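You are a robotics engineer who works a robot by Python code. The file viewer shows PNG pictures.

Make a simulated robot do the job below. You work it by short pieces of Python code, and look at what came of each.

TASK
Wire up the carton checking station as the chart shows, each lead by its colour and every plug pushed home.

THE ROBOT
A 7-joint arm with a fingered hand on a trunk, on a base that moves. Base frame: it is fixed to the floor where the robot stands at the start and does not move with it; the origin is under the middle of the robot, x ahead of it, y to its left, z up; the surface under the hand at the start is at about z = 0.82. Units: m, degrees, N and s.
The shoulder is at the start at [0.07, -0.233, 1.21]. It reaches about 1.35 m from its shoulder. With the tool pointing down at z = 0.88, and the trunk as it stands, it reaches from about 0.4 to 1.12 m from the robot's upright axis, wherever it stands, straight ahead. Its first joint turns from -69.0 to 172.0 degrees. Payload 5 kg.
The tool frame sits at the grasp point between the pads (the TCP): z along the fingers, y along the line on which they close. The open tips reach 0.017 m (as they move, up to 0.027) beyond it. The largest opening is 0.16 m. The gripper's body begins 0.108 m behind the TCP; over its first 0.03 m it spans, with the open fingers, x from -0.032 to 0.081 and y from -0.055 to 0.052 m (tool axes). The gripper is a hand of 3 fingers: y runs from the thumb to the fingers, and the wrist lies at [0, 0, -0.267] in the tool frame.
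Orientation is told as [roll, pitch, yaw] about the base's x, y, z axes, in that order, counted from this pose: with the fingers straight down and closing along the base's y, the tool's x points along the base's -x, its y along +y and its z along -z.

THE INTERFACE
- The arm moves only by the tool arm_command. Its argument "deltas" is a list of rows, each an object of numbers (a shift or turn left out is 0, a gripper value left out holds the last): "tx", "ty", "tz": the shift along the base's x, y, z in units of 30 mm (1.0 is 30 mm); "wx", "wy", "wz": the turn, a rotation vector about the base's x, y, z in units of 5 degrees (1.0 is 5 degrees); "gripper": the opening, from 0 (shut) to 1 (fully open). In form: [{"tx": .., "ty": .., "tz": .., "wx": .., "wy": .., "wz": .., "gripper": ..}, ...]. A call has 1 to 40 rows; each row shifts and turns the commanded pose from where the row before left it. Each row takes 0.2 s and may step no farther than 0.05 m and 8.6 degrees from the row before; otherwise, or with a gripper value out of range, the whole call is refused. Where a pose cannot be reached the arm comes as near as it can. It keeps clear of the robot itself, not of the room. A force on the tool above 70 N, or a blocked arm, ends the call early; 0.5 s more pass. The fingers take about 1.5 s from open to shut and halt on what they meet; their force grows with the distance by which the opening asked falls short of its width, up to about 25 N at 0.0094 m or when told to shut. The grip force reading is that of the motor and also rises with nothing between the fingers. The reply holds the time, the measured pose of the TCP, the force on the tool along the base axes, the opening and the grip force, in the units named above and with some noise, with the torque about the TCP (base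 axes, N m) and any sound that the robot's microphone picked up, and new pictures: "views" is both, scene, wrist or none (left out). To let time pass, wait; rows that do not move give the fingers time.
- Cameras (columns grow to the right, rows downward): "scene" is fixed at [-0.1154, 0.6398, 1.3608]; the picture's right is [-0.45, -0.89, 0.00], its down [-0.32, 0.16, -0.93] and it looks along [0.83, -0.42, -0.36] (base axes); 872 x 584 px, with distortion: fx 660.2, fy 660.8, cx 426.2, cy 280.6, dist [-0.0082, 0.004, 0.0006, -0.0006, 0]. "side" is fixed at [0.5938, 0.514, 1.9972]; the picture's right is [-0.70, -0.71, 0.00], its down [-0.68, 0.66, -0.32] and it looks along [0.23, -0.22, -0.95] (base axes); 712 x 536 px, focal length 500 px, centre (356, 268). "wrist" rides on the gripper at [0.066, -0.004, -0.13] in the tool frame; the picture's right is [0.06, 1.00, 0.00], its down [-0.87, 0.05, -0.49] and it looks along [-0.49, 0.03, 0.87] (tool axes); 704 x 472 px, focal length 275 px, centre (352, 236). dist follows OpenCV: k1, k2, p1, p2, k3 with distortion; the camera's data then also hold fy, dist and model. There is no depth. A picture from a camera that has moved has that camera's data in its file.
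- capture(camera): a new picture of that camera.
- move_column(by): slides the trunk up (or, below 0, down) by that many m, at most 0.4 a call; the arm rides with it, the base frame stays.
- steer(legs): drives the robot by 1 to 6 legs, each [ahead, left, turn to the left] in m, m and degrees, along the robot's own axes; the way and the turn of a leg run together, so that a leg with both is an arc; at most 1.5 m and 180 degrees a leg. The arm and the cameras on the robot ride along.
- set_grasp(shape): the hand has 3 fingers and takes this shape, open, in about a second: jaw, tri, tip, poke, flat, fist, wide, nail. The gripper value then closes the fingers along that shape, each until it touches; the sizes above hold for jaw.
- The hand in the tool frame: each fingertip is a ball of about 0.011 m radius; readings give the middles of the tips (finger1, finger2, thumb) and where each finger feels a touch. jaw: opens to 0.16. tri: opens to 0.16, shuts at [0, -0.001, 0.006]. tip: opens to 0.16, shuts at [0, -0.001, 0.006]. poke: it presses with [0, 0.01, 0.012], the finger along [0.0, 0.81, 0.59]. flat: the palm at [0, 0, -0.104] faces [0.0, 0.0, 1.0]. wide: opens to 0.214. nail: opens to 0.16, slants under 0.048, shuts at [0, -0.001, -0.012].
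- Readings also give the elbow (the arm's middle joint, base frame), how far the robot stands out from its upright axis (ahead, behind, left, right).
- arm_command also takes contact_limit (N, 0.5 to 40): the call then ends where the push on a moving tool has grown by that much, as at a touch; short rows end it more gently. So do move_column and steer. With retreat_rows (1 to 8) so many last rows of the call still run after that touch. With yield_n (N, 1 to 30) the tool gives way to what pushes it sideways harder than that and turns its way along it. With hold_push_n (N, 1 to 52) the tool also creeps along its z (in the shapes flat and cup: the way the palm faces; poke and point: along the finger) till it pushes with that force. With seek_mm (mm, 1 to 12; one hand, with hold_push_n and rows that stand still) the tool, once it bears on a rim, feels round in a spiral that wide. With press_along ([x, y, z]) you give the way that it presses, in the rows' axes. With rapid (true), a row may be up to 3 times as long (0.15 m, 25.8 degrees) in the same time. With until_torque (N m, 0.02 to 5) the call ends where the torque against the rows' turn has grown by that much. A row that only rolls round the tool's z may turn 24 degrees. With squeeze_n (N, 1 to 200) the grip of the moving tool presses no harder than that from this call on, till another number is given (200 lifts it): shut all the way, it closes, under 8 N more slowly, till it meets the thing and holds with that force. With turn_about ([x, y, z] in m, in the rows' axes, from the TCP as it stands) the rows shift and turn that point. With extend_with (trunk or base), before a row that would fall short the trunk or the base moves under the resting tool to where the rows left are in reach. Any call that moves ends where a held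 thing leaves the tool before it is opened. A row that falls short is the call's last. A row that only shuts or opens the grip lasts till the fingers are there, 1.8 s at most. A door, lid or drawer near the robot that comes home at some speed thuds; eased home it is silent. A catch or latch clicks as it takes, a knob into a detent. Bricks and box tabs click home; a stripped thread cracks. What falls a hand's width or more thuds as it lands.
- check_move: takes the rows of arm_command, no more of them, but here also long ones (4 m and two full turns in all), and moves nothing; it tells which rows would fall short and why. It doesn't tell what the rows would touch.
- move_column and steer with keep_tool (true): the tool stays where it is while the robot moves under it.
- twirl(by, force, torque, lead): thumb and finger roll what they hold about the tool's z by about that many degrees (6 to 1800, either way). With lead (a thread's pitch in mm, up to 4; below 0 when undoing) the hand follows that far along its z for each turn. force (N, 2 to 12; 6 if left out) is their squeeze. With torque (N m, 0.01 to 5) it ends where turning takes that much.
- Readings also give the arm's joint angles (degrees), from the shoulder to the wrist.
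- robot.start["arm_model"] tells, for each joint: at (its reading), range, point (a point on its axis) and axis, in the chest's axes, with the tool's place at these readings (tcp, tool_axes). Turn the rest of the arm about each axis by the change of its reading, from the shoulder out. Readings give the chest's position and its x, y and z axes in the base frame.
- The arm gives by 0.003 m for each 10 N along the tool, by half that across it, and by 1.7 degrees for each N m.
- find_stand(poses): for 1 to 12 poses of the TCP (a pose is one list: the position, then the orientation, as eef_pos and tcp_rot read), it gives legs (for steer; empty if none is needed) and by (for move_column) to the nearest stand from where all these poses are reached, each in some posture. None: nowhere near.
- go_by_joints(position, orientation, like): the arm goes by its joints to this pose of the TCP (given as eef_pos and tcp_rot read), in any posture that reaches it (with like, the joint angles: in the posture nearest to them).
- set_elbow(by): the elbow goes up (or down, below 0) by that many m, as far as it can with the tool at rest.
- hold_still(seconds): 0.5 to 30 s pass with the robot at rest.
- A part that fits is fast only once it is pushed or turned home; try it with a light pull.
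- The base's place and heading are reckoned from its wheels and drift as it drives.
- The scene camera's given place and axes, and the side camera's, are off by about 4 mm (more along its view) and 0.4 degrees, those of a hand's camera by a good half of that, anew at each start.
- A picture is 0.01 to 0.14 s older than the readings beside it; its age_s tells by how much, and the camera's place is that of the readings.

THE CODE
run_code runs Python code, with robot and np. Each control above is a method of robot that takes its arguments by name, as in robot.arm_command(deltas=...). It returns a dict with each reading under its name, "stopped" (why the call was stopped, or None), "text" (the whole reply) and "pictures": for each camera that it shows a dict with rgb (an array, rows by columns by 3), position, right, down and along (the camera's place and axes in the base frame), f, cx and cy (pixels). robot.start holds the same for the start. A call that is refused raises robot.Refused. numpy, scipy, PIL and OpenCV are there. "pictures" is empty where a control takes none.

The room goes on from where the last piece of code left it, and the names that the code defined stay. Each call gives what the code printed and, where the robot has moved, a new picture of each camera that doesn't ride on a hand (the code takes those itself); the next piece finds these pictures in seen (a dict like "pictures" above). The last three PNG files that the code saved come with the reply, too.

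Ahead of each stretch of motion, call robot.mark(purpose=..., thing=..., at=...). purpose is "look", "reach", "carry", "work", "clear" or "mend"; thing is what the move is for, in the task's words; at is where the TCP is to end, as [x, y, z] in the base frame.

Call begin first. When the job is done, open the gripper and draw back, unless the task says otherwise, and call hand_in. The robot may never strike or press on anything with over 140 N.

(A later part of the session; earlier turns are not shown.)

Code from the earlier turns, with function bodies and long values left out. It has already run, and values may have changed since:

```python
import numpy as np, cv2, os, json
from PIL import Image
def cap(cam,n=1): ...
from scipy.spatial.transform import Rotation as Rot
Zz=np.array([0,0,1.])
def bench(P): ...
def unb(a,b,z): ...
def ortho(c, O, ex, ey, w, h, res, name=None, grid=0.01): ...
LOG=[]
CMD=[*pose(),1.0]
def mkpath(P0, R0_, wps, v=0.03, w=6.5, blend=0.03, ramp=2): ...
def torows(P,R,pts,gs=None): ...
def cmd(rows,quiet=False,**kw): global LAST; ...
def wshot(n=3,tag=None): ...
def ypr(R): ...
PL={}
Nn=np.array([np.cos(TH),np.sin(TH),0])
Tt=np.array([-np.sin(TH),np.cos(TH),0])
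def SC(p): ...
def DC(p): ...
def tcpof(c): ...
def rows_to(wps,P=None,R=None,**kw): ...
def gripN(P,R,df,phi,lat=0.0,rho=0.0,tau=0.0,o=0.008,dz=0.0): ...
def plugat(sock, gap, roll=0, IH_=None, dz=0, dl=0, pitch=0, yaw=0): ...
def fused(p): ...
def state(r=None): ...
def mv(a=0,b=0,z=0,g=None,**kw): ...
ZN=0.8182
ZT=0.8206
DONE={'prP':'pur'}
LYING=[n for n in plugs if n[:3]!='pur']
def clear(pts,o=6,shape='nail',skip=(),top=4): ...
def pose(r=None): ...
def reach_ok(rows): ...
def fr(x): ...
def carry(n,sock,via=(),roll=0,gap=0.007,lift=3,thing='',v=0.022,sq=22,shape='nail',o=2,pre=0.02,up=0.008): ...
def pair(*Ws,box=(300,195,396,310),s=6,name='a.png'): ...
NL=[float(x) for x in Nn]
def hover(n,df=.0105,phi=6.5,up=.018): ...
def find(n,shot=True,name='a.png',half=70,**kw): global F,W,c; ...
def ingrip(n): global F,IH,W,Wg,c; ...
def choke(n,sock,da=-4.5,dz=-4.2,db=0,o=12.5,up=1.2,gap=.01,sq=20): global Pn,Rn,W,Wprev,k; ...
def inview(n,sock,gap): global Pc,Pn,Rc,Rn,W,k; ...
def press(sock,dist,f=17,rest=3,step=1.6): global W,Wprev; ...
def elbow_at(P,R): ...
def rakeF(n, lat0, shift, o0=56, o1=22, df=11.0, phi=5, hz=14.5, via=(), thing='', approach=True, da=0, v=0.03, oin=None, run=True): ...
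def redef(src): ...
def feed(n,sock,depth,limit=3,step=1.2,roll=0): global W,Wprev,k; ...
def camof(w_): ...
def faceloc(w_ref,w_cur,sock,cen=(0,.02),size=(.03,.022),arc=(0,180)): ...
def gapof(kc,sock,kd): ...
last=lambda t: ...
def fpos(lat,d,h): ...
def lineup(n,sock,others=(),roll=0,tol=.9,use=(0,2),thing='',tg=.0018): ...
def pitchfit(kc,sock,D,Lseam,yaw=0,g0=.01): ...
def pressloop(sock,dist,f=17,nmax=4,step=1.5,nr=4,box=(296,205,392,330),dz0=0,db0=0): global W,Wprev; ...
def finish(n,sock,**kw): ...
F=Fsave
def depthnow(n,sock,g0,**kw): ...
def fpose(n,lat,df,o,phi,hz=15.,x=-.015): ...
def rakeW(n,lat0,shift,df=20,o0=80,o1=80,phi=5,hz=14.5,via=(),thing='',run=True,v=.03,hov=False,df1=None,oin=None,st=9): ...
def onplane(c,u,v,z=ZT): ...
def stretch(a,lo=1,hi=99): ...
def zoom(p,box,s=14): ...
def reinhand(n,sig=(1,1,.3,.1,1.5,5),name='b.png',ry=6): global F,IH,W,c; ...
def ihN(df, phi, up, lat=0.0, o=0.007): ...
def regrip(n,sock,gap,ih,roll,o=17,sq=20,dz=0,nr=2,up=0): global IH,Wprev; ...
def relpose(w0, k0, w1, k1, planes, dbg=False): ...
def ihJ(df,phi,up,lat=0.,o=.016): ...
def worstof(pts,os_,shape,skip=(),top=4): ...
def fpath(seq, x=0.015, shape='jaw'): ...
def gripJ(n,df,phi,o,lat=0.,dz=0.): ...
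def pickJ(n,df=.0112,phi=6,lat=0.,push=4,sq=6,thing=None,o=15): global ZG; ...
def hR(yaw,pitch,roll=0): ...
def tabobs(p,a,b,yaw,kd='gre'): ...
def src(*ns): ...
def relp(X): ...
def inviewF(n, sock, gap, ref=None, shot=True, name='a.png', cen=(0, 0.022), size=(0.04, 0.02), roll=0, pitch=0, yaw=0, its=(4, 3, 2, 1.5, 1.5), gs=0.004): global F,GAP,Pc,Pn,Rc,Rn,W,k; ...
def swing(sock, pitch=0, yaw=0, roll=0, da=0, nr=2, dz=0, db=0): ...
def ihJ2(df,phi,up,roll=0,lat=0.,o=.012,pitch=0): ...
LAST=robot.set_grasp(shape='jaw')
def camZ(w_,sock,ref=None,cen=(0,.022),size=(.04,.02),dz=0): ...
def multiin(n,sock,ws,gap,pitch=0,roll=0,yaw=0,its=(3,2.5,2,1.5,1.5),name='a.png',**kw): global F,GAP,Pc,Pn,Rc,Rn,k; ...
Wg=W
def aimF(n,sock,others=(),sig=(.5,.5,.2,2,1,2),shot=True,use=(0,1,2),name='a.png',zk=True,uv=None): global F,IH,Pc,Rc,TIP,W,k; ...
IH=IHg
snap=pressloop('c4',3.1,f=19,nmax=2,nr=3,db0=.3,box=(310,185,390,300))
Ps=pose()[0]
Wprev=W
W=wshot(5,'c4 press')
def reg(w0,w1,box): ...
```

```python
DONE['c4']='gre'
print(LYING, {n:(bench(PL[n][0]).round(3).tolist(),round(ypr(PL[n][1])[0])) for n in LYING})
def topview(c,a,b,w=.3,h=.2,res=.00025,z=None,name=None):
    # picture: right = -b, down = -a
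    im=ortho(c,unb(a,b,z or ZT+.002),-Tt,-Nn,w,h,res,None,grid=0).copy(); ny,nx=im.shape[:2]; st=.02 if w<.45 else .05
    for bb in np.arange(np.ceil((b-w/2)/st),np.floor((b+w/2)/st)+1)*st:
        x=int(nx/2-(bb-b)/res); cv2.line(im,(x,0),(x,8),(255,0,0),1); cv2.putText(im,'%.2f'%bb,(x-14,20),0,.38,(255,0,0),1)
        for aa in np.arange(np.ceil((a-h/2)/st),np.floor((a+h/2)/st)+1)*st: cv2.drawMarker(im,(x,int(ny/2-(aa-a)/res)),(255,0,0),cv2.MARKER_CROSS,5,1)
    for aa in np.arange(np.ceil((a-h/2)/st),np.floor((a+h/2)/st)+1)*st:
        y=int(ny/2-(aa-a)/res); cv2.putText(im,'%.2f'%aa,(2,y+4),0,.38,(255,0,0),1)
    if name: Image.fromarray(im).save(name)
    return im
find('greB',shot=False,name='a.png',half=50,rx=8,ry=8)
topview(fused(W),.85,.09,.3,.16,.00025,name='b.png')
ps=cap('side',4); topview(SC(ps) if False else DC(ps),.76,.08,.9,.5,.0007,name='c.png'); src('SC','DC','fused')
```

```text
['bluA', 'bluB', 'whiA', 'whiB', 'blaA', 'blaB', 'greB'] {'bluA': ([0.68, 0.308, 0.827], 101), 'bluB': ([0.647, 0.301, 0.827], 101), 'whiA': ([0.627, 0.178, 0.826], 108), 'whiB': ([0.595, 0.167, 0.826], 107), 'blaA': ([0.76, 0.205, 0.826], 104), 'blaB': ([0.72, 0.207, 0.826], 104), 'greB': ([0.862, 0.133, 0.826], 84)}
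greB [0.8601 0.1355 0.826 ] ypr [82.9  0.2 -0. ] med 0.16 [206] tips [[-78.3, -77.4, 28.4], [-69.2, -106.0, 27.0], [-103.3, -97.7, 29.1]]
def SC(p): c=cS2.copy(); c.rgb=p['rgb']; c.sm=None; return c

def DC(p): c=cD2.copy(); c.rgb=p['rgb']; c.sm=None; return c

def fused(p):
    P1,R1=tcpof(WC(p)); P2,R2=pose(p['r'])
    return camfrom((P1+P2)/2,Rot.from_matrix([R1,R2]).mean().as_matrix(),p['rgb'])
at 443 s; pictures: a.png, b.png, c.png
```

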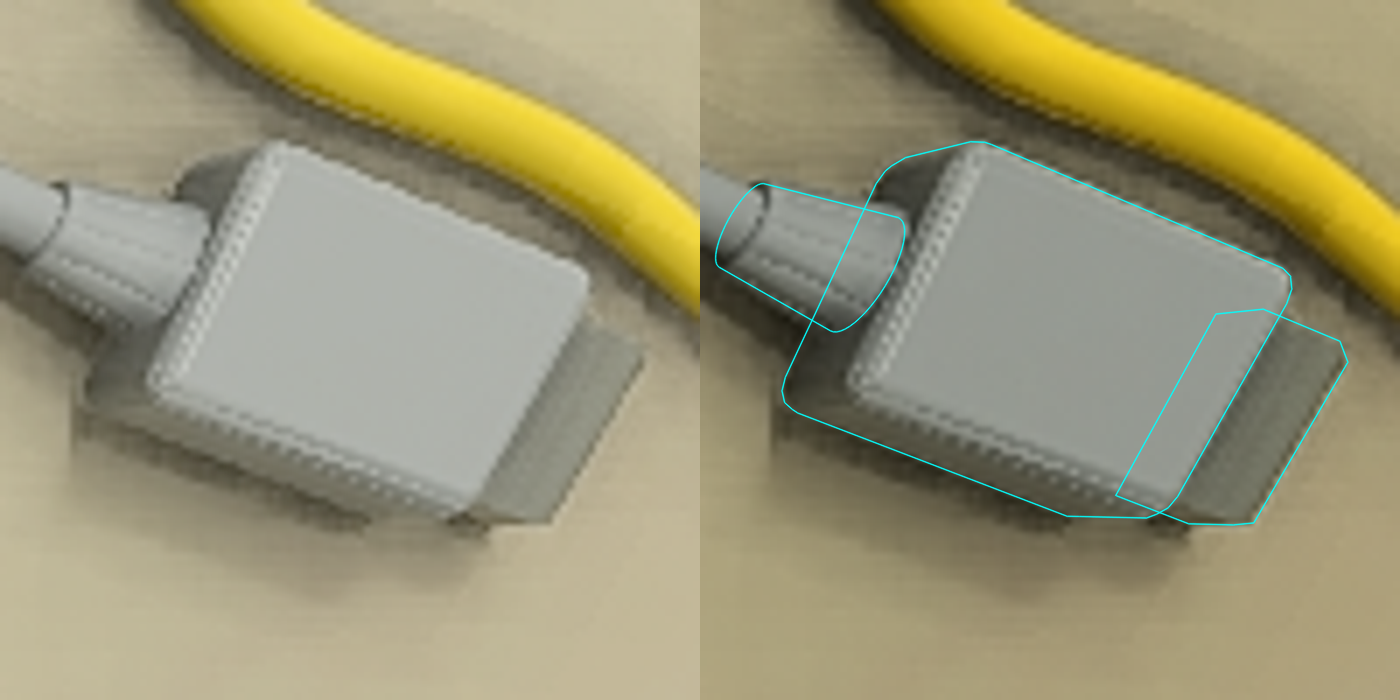

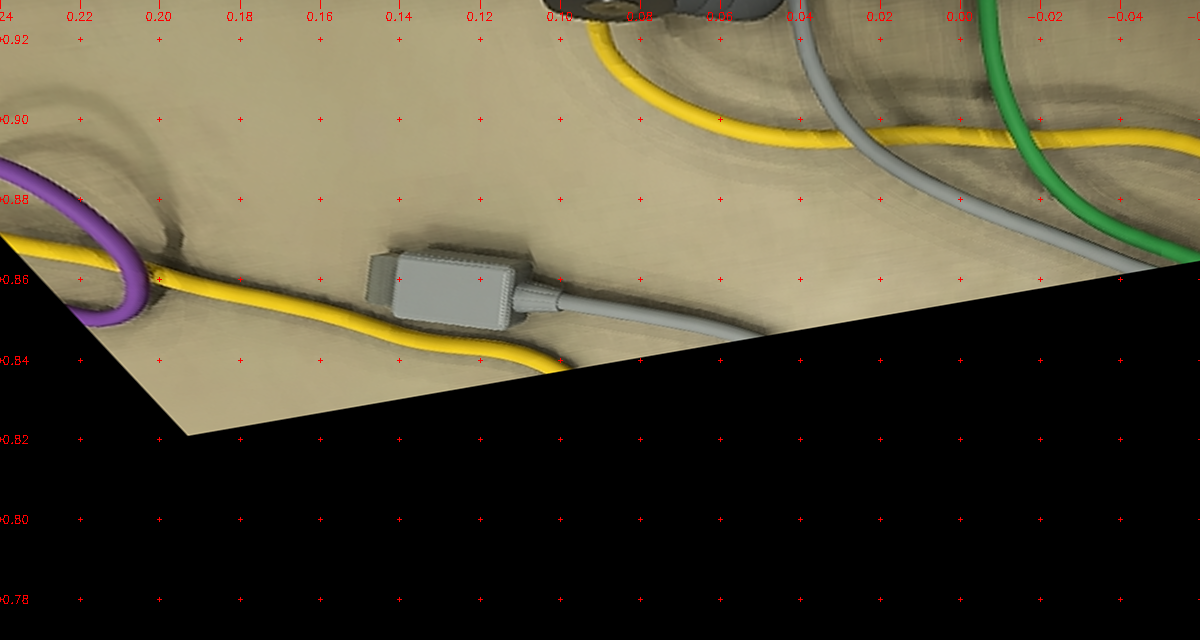

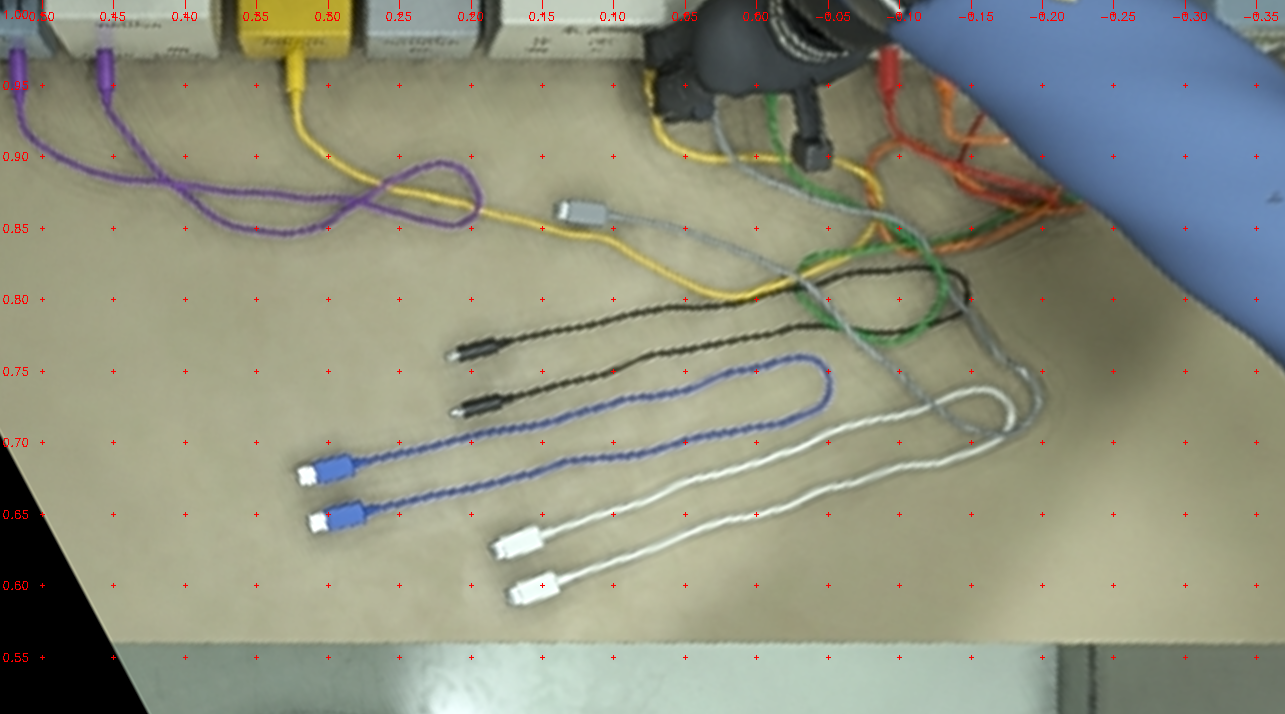

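```python
def leaveJ(wps,thing,o1=12.5,run=True,v=.028,lift=.04,oend=None):
    # jaw between close neighbours: open a little, rise, open further as the room grows
    P,R=pose(); CMD[0],CMD[1]=P,R; unload=-0.24*min(0,bench(np.array(LAST['wrist_force'],float))[0])
    r0=[mv(-unload*.5),mv(-unload*.5,g=o1),mv(z=2.5),mv(0,0,4,g=o1+3.5),mv(0,0,7,g=o1+8)]
    P1=P+Zz*.0135
    pts=mkpath(P1,R,[(P+Zz*lift-.008*Nn,R)]+wps,v=v,w=7,blend=.02,ramp=1); n=len(pts)
    gs=[o1+8 if (oend is None or i<3) else o1+8+(oend-o1-8)*min(1,(i-2)/max(1,n-6)) for i in range(n)]
    rows=torows(P1,R,pts,[None if (i and gs[i]==gs[i-1]) else g_/160 for i,g_ in enumerate(gs)]); print(n,'rows',worstof(pts,gs,'jaw'))
    if not reach_ok(r0+rows): raise RuntimeError('reach')
    if not run: return
    robot.mark(purpose='clear',thing='the plug just pushed home',at=pts[1][0].tolist())
    r=cmd(r0+rows[:2],quiet=True); state(); print(r['opening'])
    robot.mark(purpose='reach',thing=thing,at=wps[-1][0].tolist())
    return cmd(rows[2:])
P0,Rh=fpose('greB',25,17,56,5,15.5); print(bench(P0),clear([(P0,Rh)],o=56,top=6))
Ph=unb(.853,bench(P0)[1]-.005,.895); print(clear([(Ph,Rh)],o=160,shape='jaw'))
r=leaveJ([(Ph,Rh)],'grey plug for the weighing cell',oend=120)
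LAST=robot.set_grasp(shape='nail'); CMD[0],CMD[1]=pose()
find('greB',half=50,rx=5,ry=5)
Image.fromarray(np.asarray(W['rgb']).astype(np.uint8)).resize((1408,944),Image.LANCZOS).save('b.png')
```

```text
[0.87164889 0.10527056 0.8306    ] {'table': (5.0, 'f1.0.00'), 'greB': (7.1, 'f2.0.00'), 'ctl': (10.2, 'th.2.00'), '@c3': (10.4, 'th.1.17'), '@c4': (45.7, 'th.1.17'), 'blaA': (55.4, 'f2.1.00')}
{'ctl': (12.6, 'th.0.00'), '@c3': (25.7, 'th.0.00'), '@c4': (49.7, 'th.0.00'), 'table': (57.9, 'f1.0.00')}
14 rows {'ctl': (6.4, 'f2.0.00', 0), '@c4': (15.0, 'th.0.00', 0), '@c5': (16.3, 'th.0.00', 0), '@c3': (17.9, 'f2.0.00', 0)}
   F bench [-0.4  0.2 -0.4] mean None touch None | []
0.022
t 447.8 pos [0.7842, 0.353, 0.8947] rot [0.2, -1.0, 106.2] F [-0.8, -0.1, -0.2] open 0.1189 grip 0.1 stop None
   err mm [ 5.1 -0.7 -0.3] deg [0.9 0.5 0.5] q [104.7, 47.2, -120.6, 105.9, -67.7, 4.5, -23.0] elb [ 0.63 -0.24  1.41]
greB [0.8589 0.1344 0.8261] ypr [82.8 -0.  -0. ] med 0.16 [116] tips [[-58.3, 89.4, 63.9], [-28.3, 92.2, 63.6], [-25.7, -87.9, 63.0]]
at 449 s; pictures: scene, side, a.png, b.png
```

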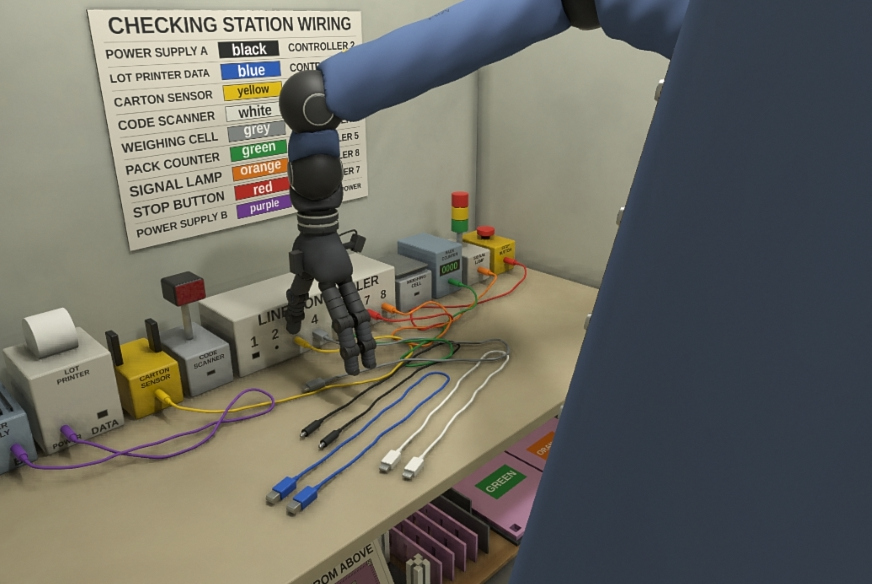

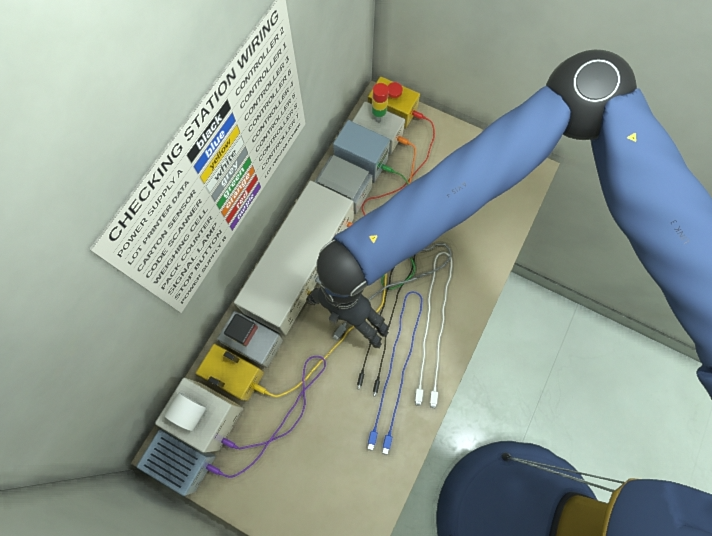

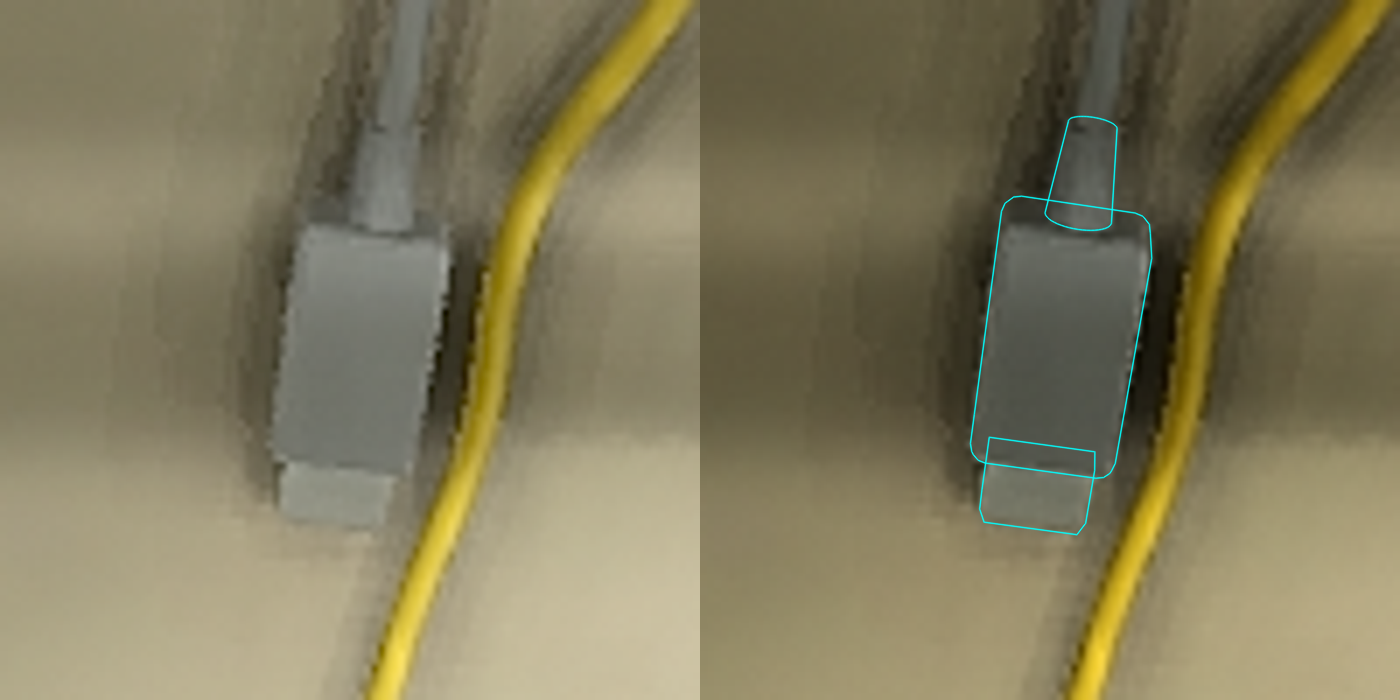

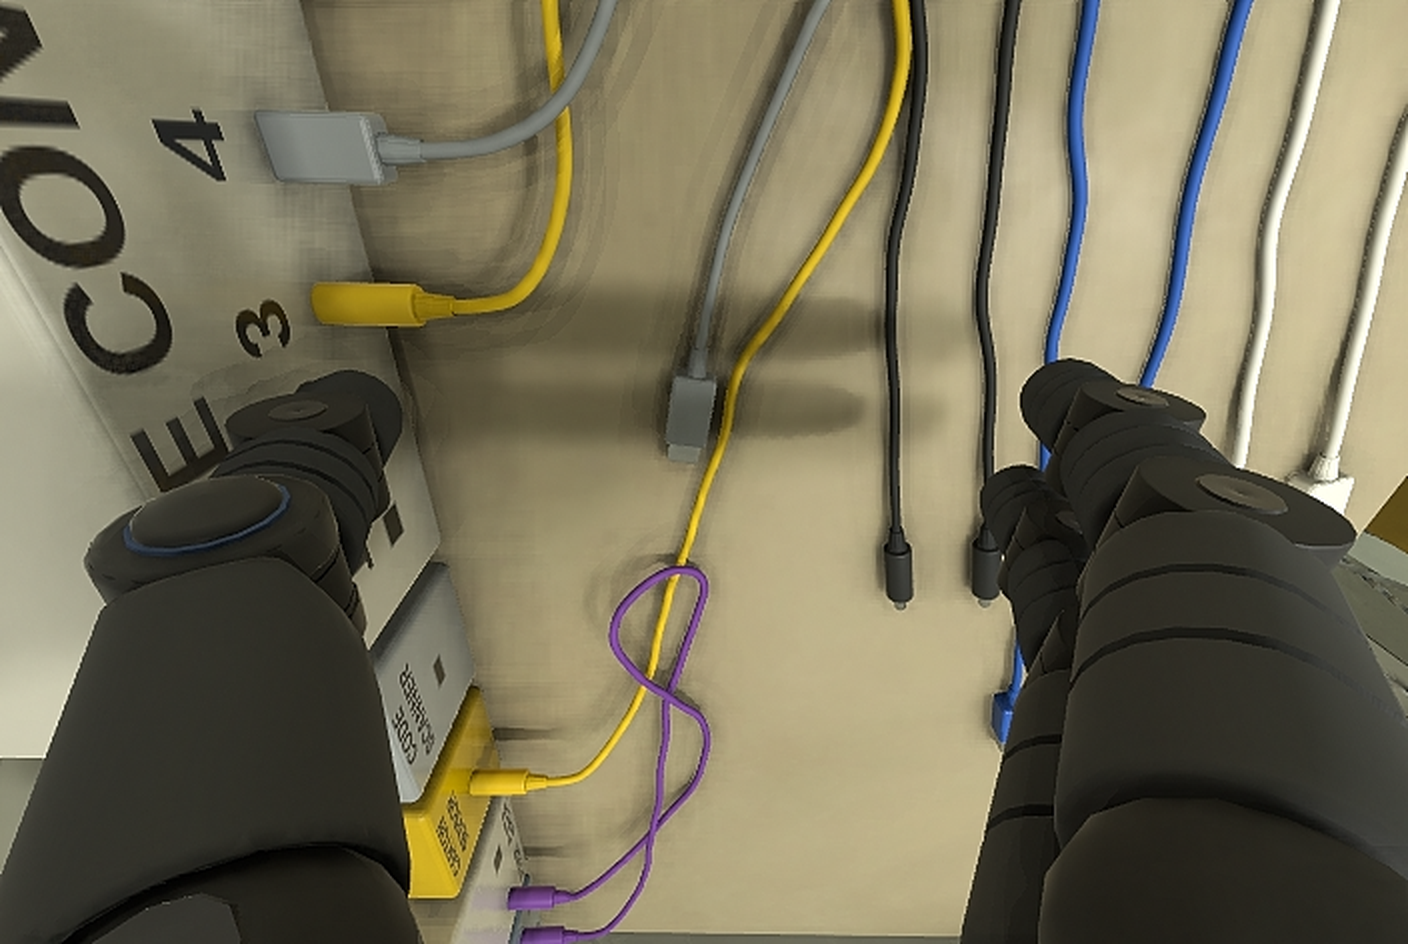

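```python
Image.fromarray(zoom(W,(110,40,240,180),8)).save('c.png')
P0,Rh=fpose('greB',24,17,56,5,16)
rakeW('greB',24,17,df=17,o0=56,o1=26,phi=5,hz=16,via=[(P0+[0,0,.045]-Nn*.008,Rh)],v=.008,oin=140,thing='grey plug for the weighing cell',st=7)
find('greB',half=60,rx=8,ry=8)
```

```text
11 5 down {'greB': (6.3, 'f2.0.00', 10), '@c3': (9.2, 'th.1.00', 10), 'ctl': (10.5, 'th.2.00', 7), '@c4': (44.4, 'th.1.17', 10)} rake {'@c3': (5.4, 'th.1.33', 15), 'ctl': (6.1, 'th.2.00', 15), '@c4': (41.3, 'th.1.50', 15), 'blaA': (57.7, 'f2.1.00', 11)}
down [-0.2  0.4 -0.3] None
t 452.8 pos [0.8119, 0.3643, 0.8246] rot [0.0, 0.0, 105.7] F [-0.6, -0.5, 0.0] open 0.0335 grip 0.2 stop None
   err mm [2.2 0.3 0. ] deg [ 0.  -0.   0.1] q [99.8, 43.8, -122.6, 99.5, -63.6, 2.5, -25.0] elb [ 0.66 -0.21  1.38]
   F bench [-0.7 -0.3  0. ] mean None touch None | []
greB [0.8802 0.1302 0.8261] ypr [71.7  0.1 -0. ] med 0.2 [169] tips [[-46.8, 8.7, 11.1], [-20.3, 22.4, 11.3], [-18.9, -35.8, 12.9]]
at 453 s; pictures: scene, side, c.png, a.png
```

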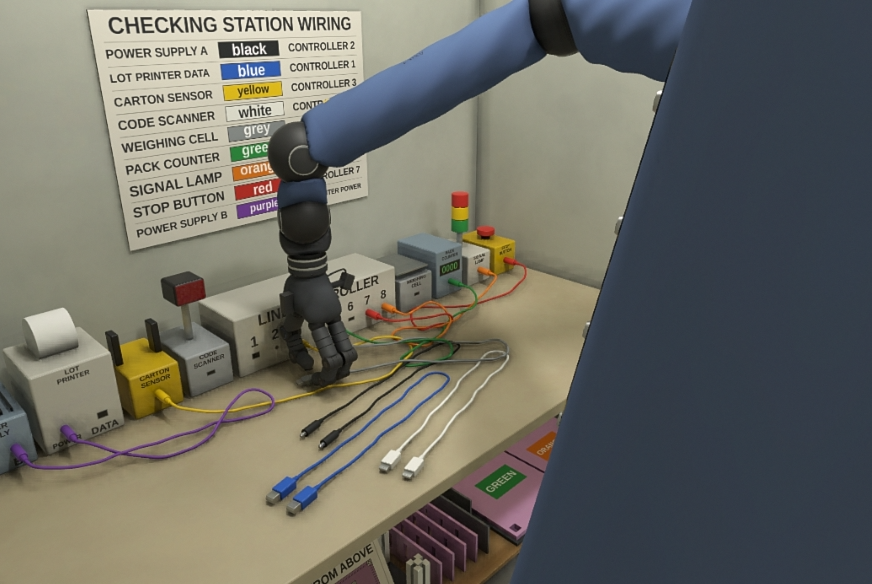

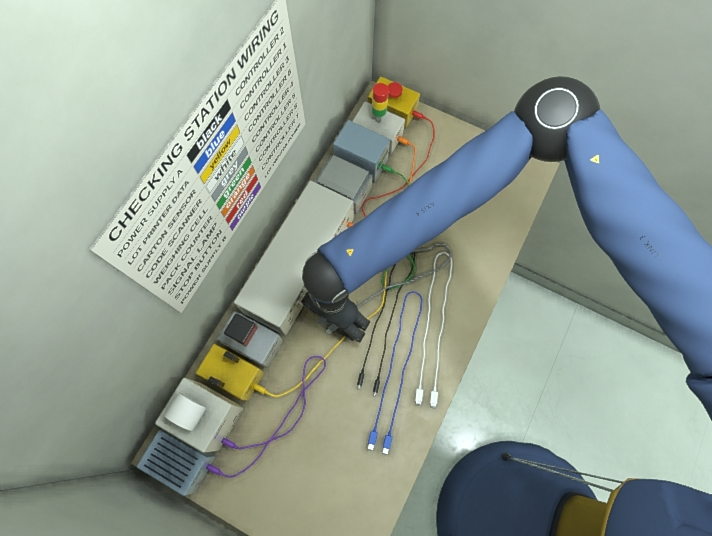

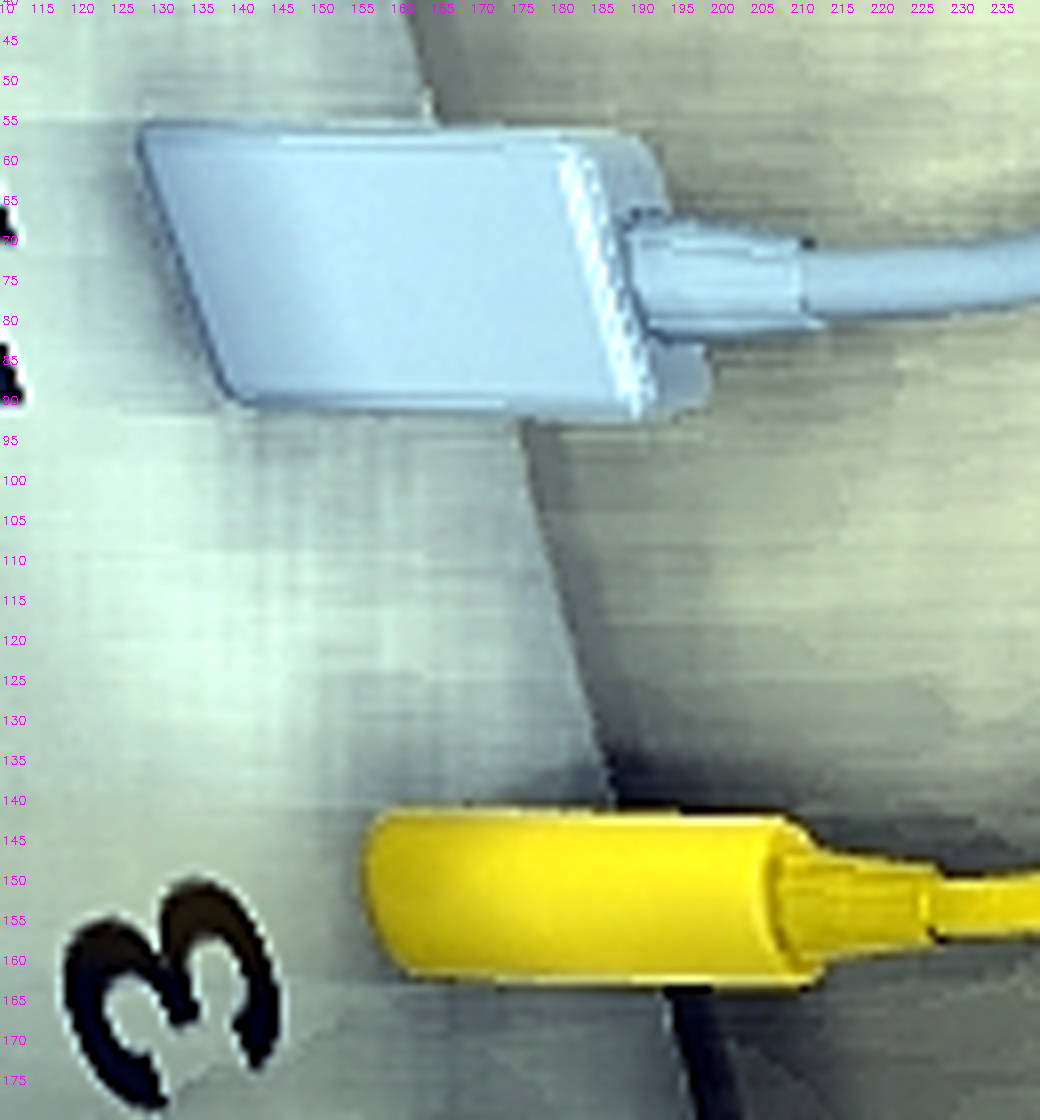

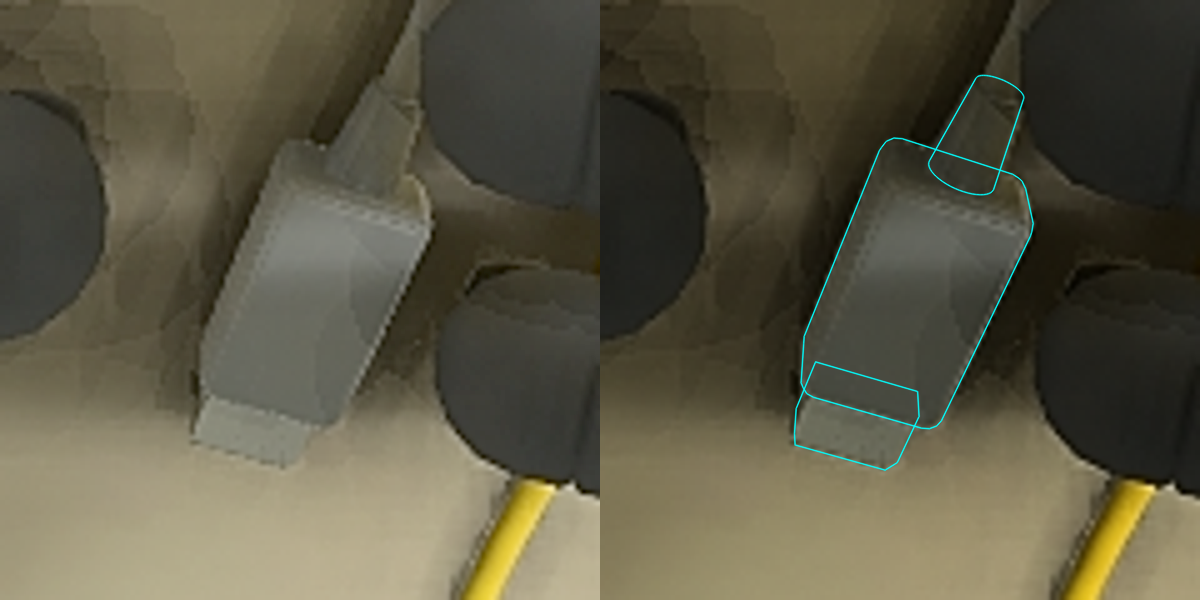

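```python
print(LAST['text']); print(LOG[-1][0])
W2=wshot(3,'x'); Image.fromarray(np.asarray(W2['rgb']).astype(np.uint8)).resize((1408,944),Image.LANCZOS).save('b.png')
print(robot.capture(camera='wrist')['text'][:600])
Pg,Rg=gripN(*PL['greB'],.0115,6.5,lat=.0005); print(bench(Pg),clear([(Pg,Rg)],o=24,top=6)); print(ZN); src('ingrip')
```

```text
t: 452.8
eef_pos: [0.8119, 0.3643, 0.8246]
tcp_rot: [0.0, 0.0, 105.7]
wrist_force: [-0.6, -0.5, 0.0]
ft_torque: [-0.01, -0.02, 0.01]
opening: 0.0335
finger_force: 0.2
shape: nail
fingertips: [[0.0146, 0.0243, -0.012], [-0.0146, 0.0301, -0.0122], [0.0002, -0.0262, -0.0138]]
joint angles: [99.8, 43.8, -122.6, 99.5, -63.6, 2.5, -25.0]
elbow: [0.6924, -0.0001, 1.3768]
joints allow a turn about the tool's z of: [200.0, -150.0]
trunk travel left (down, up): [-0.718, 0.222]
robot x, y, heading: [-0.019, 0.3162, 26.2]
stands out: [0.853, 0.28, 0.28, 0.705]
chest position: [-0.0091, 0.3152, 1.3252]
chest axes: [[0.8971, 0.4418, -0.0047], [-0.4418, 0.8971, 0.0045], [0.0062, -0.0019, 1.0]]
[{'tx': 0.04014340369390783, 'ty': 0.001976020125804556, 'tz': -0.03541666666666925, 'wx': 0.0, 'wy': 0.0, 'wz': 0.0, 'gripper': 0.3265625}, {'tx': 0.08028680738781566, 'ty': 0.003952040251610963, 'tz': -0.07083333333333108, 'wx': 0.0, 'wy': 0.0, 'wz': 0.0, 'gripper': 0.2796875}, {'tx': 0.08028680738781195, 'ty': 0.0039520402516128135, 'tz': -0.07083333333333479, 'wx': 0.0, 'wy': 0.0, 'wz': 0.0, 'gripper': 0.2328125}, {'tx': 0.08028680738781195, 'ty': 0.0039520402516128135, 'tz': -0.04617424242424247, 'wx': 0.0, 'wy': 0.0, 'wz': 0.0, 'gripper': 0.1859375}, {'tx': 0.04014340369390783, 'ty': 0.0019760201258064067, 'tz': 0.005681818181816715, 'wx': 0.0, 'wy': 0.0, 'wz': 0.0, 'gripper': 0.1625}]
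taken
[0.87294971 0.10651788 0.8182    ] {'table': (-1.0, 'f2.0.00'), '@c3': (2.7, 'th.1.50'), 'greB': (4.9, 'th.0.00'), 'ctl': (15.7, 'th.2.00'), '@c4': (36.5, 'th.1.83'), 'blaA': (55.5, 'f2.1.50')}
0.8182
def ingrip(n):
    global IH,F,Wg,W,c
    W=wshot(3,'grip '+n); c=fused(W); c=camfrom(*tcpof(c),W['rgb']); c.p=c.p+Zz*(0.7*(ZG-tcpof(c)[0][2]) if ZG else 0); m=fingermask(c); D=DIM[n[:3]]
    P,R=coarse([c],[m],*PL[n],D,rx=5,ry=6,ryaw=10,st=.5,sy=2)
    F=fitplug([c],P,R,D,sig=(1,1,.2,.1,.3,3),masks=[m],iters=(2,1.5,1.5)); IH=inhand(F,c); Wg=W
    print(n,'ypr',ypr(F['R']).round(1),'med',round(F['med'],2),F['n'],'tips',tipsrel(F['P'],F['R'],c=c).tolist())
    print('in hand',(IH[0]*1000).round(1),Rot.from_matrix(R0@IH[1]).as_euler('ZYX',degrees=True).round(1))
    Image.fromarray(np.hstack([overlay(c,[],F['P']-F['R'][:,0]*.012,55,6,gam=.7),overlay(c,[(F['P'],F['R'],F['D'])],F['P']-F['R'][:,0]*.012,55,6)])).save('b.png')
at 453 s; pictures: b.png
```

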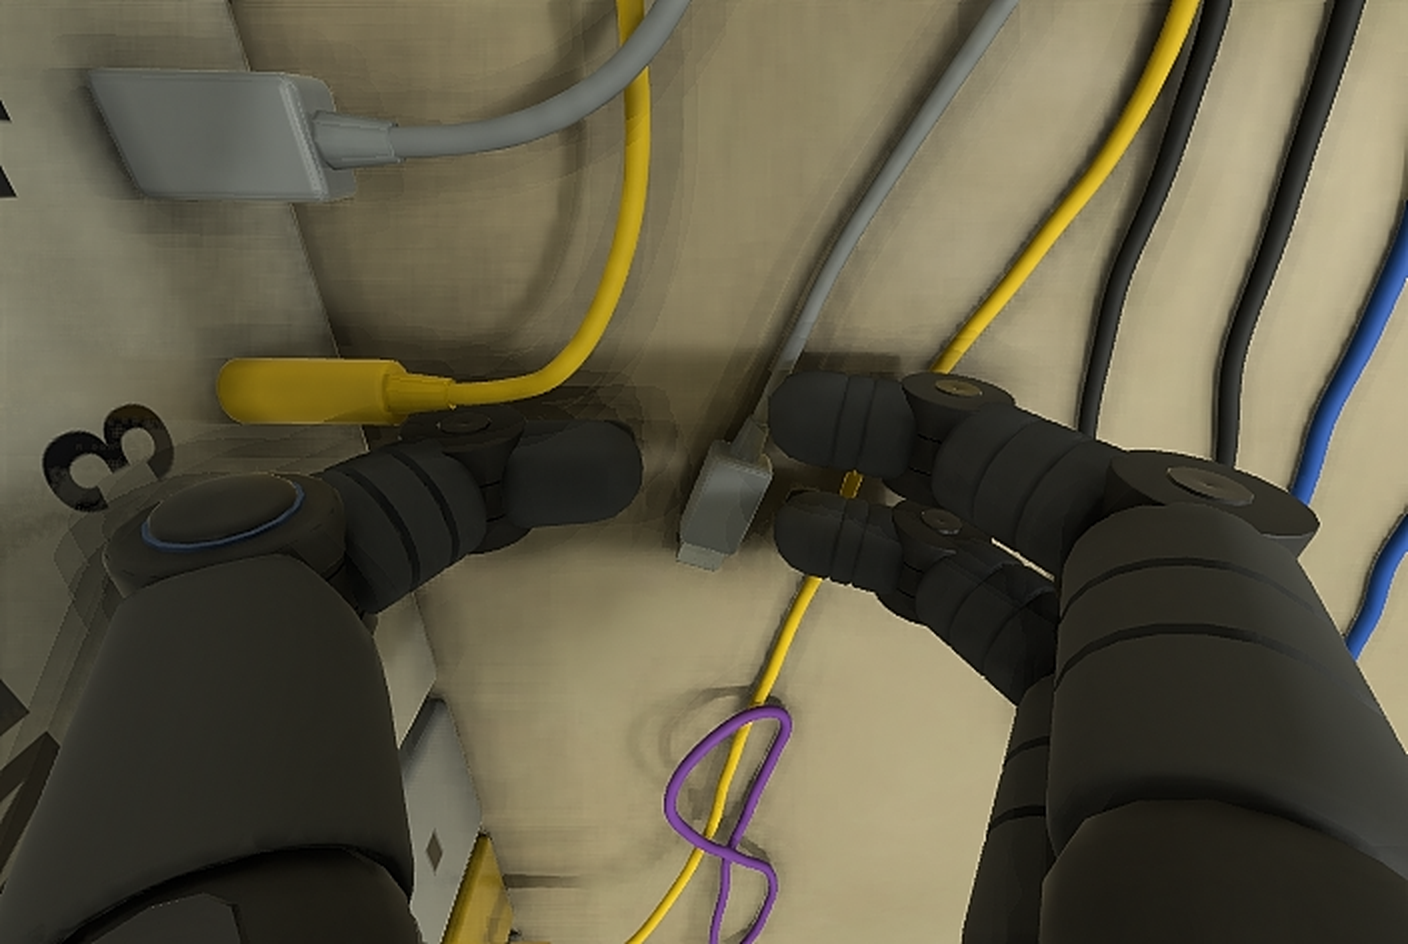

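```python
def pickN(n,df=0.0115,phi=6.5,lat=0.0005,push=4,sq=5,o=None,rho=0,thing=None,run=True):
    global IH,F,Wg
    P,R=tcpof(fused(W)); CMD[0],CMD[1]=P,R
    Pg,Rg=gripN(*PL[n],df,phi,lat=lat,rho=rho)
    robot.mark(purpose='reach',thing=thing or n,at=Pg.tolist())
    h=min(.011,P[2]-Pg[2]-.001)
    rows=rows_to([(Pg+[0,0,h],Rg),(Pg+[0,0,0.001],Rg)],P,R,v=0.007,w=4.5,ramp=1,blend=0.003)
    if o: rows[0]['gripper']=o/160
    r=cmd(rows,quiet=True); print(r['fingertips'])
    r=cmd([{},{}],hold_push_n=push,quiet=True); print('down',r['eef_pos'],r['wrist_force'],r.get('touch'))
    if r['eef_pos'][2]>ZN+.0016: raise RuntimeError('stands high')
    r=cmd([dict(gripper=0),{},{}],hold_push_n=push,squeeze_n=sq); state(); print(r['fingertips'])
    ingrip(n)
pickN('greB',df=.0118,phi=7,sq=6,o=22.5,thing='grey plug for the weighing cell')
```

```text
[[0.0144, 0.0222, -0.0119], [-0.0156, 0.0224, -0.0109], [0.0, -0.024, -0.0137]]
down [0.8011, 0.3653, 0.8195] [-1.3, -0.3, 3.7] [None, [-0.0159, 0.0179, -0.0014], None]
t 456.7 pos [0.8013, 0.3655, 0.8199] rot [0.0, 0.1, 96.7] F [-1.4, -0.9, 2.5] open 0.0084 grip 5.8 stop None
   err mm [ 0.2 -0.1  0.7] deg [-0.  -0.   0.2] q [98.5, 44.0, -121.1, 100.4, -64.4, 1.1, -15.4] elb [ 0.66 -0.21  1.37]
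   F bench [-1.6 -0.4  2.5] mean [-1.77, -0.3, 4.48] touch [[0.0125, 0.0016, -0.0062], [-0.0146, 0.0074, -0.0118], [0.0003, -0.0098, -0.011]] | []
[[0.0152, 0.009, -0.011], [-0.0151, 0.017, -0.0123], [-0.0003, -0.0194, -0.0128]]
greB ypr [80.2  0.2 -0. ] med 0.15 [108] tips [[-40.6, 11.0, 3.7], [-10.1, 18.3, 5.0], [-25.8, -17.7, 5.5]]
in hand [-25.7  -1.   -7.3] [1.4 0.1 0.1]
at 457 s; pictures: scene, side, b.png
```

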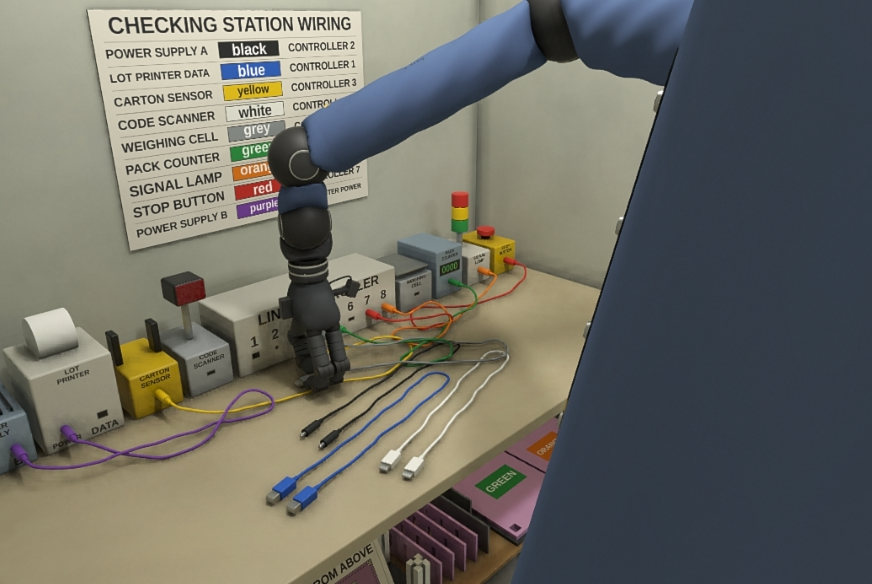

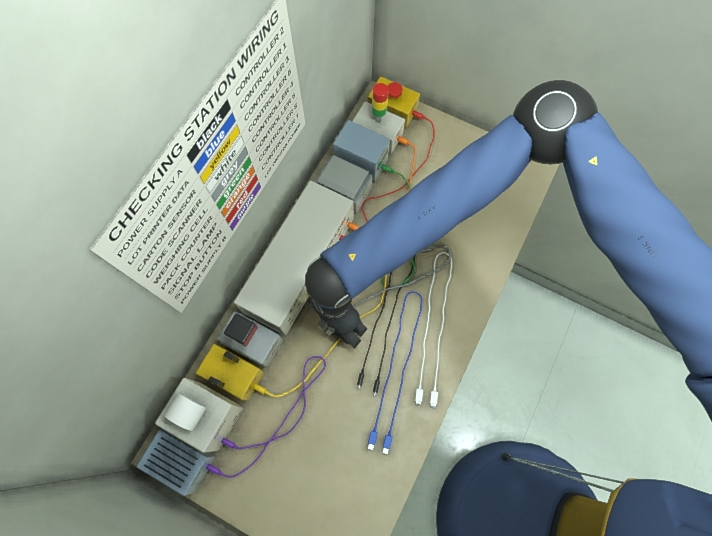

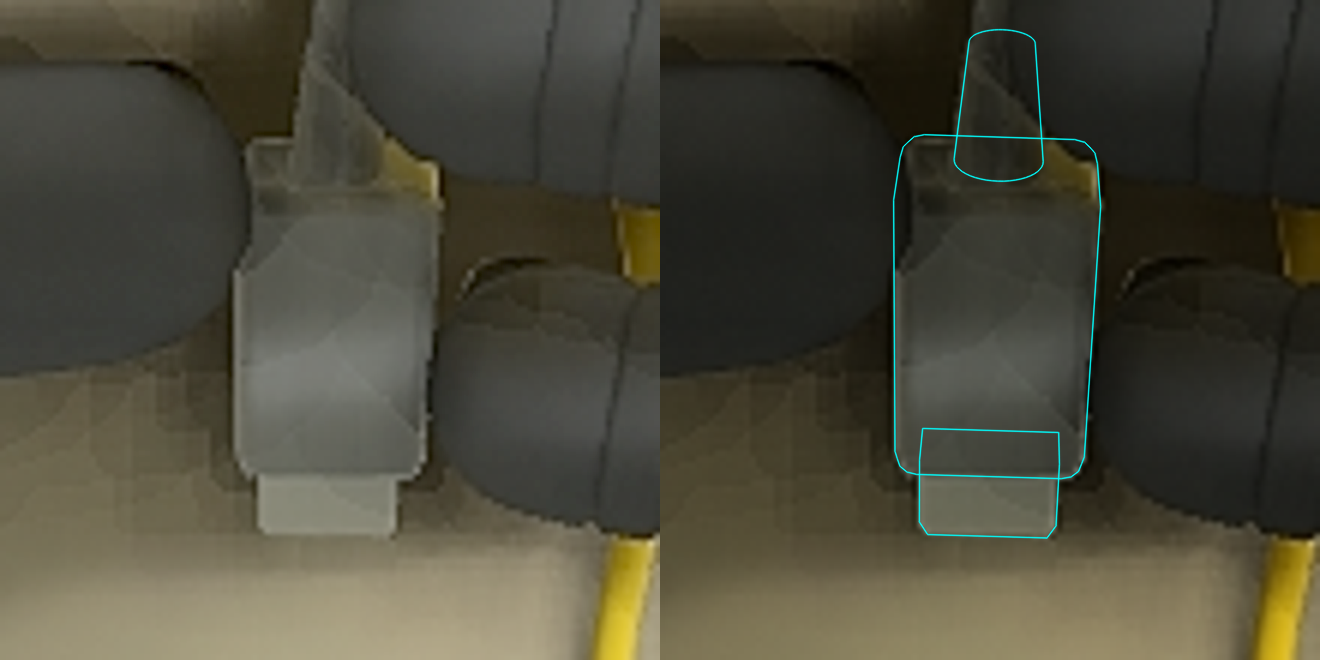

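```python
P,R=pose(); IH0=IH
P1,R1=plugat('weigh',.0088+.011); Rm=Rot.from_matrix([R,R1]).mean([.45,.55]).as_matrix()
via=[(unb(.862,.085,.878),Rot.from_matrix([R,R1]).mean([.9,.1]).as_matrix()),(unb(.865,-.06,.888),Rm),(unb(.905,-.2,.884),R1)]
r=carry('greB','weigh',via=via,gap=.011,thing='grey plug to the weighing cell',v=.03,sq=6,o=9,pre=.006,up=.012)
aimF('greB','weigh',sig=(1.5,1,1,8,6,4))
Image.fromarray(np.asarray(W['rgb']).astype(np.uint8)).resize((1408,944),Image.LANCZOS).save('b.png')
```

```text
17 rows {'ctl': (16.3, 'f2.2.33'), 'weigh': (18.2, 'f2.1.17'), '@c3': (20.2, 'th.1.00'), '@c8': (27.3, 'f2.1.33')} end {'ctl': (16.3, 'f2.2.33'), 'weigh': (18.2, 'f2.1.17'), 'table': (24.7, 'f1.0.00'), '@c8': (27.3, 'f2.1.33')} home {'ctl': (-3.5, 'f2.2.17'), 'weigh': (-1.4, 'f2.1.17'), 'count': (12.7, 'th.2.33'), 'table': (24.7, 'f1.0.00')}
lift 0.0071 6.3 [[0.0106, 0.0019, -0.0079], [-0.0144, 0.0079, -0.0106], [0.0004, -0.008, -0.0114]]
t 462.2 pos [0.9477, 0.0806, 0.8432] rot [-0.2, 0.1, 16.3] F [0.1, -0.1, -0.1] open 0.0073 grip 5.6 stop None
   err mm [ 1.8 -0.6 -1. ] deg [-0.2  0.1 -0.1] q [98.5, 62.1, -118.5, 82.9, -69.8, 5.9, 31.0] elb [ 0.55 -0.34  1.36]
   F bench [ 0.1 -0.1 -0.1] mean None touch [[0.0113, 0.0023, -0.0077], [-0.0148, 0.0083, -0.0108], [0.0002, -0.0071, -0.0124]] | []
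[[0.0152, 0.009, -0.011], [-0.0149, 0.0158, -0.0124], [0.0004, -0.0187, -0.0132]]
loc shift [ 0.33 -0.51  0.28] [ 0.01 -0.01 -0.02] {'weigh': [0.0, -0.0]}
in hand [-26.3  -1.   -7.1] [-0.8 -0.  -6.1] 0.11 tips [[-41.7, 8.9, 4.9], [-11.7, 15.9, 7.1], [-26.5, -18.7, 4.1]]
tip rel socket [-7.2 -2.  -1.2] ypr [-2.4  0.1 -6.4] cam-arm [ 1.3 -1.   0. ]
at 462 s; pictures: scene, side, a.png, b.png
```

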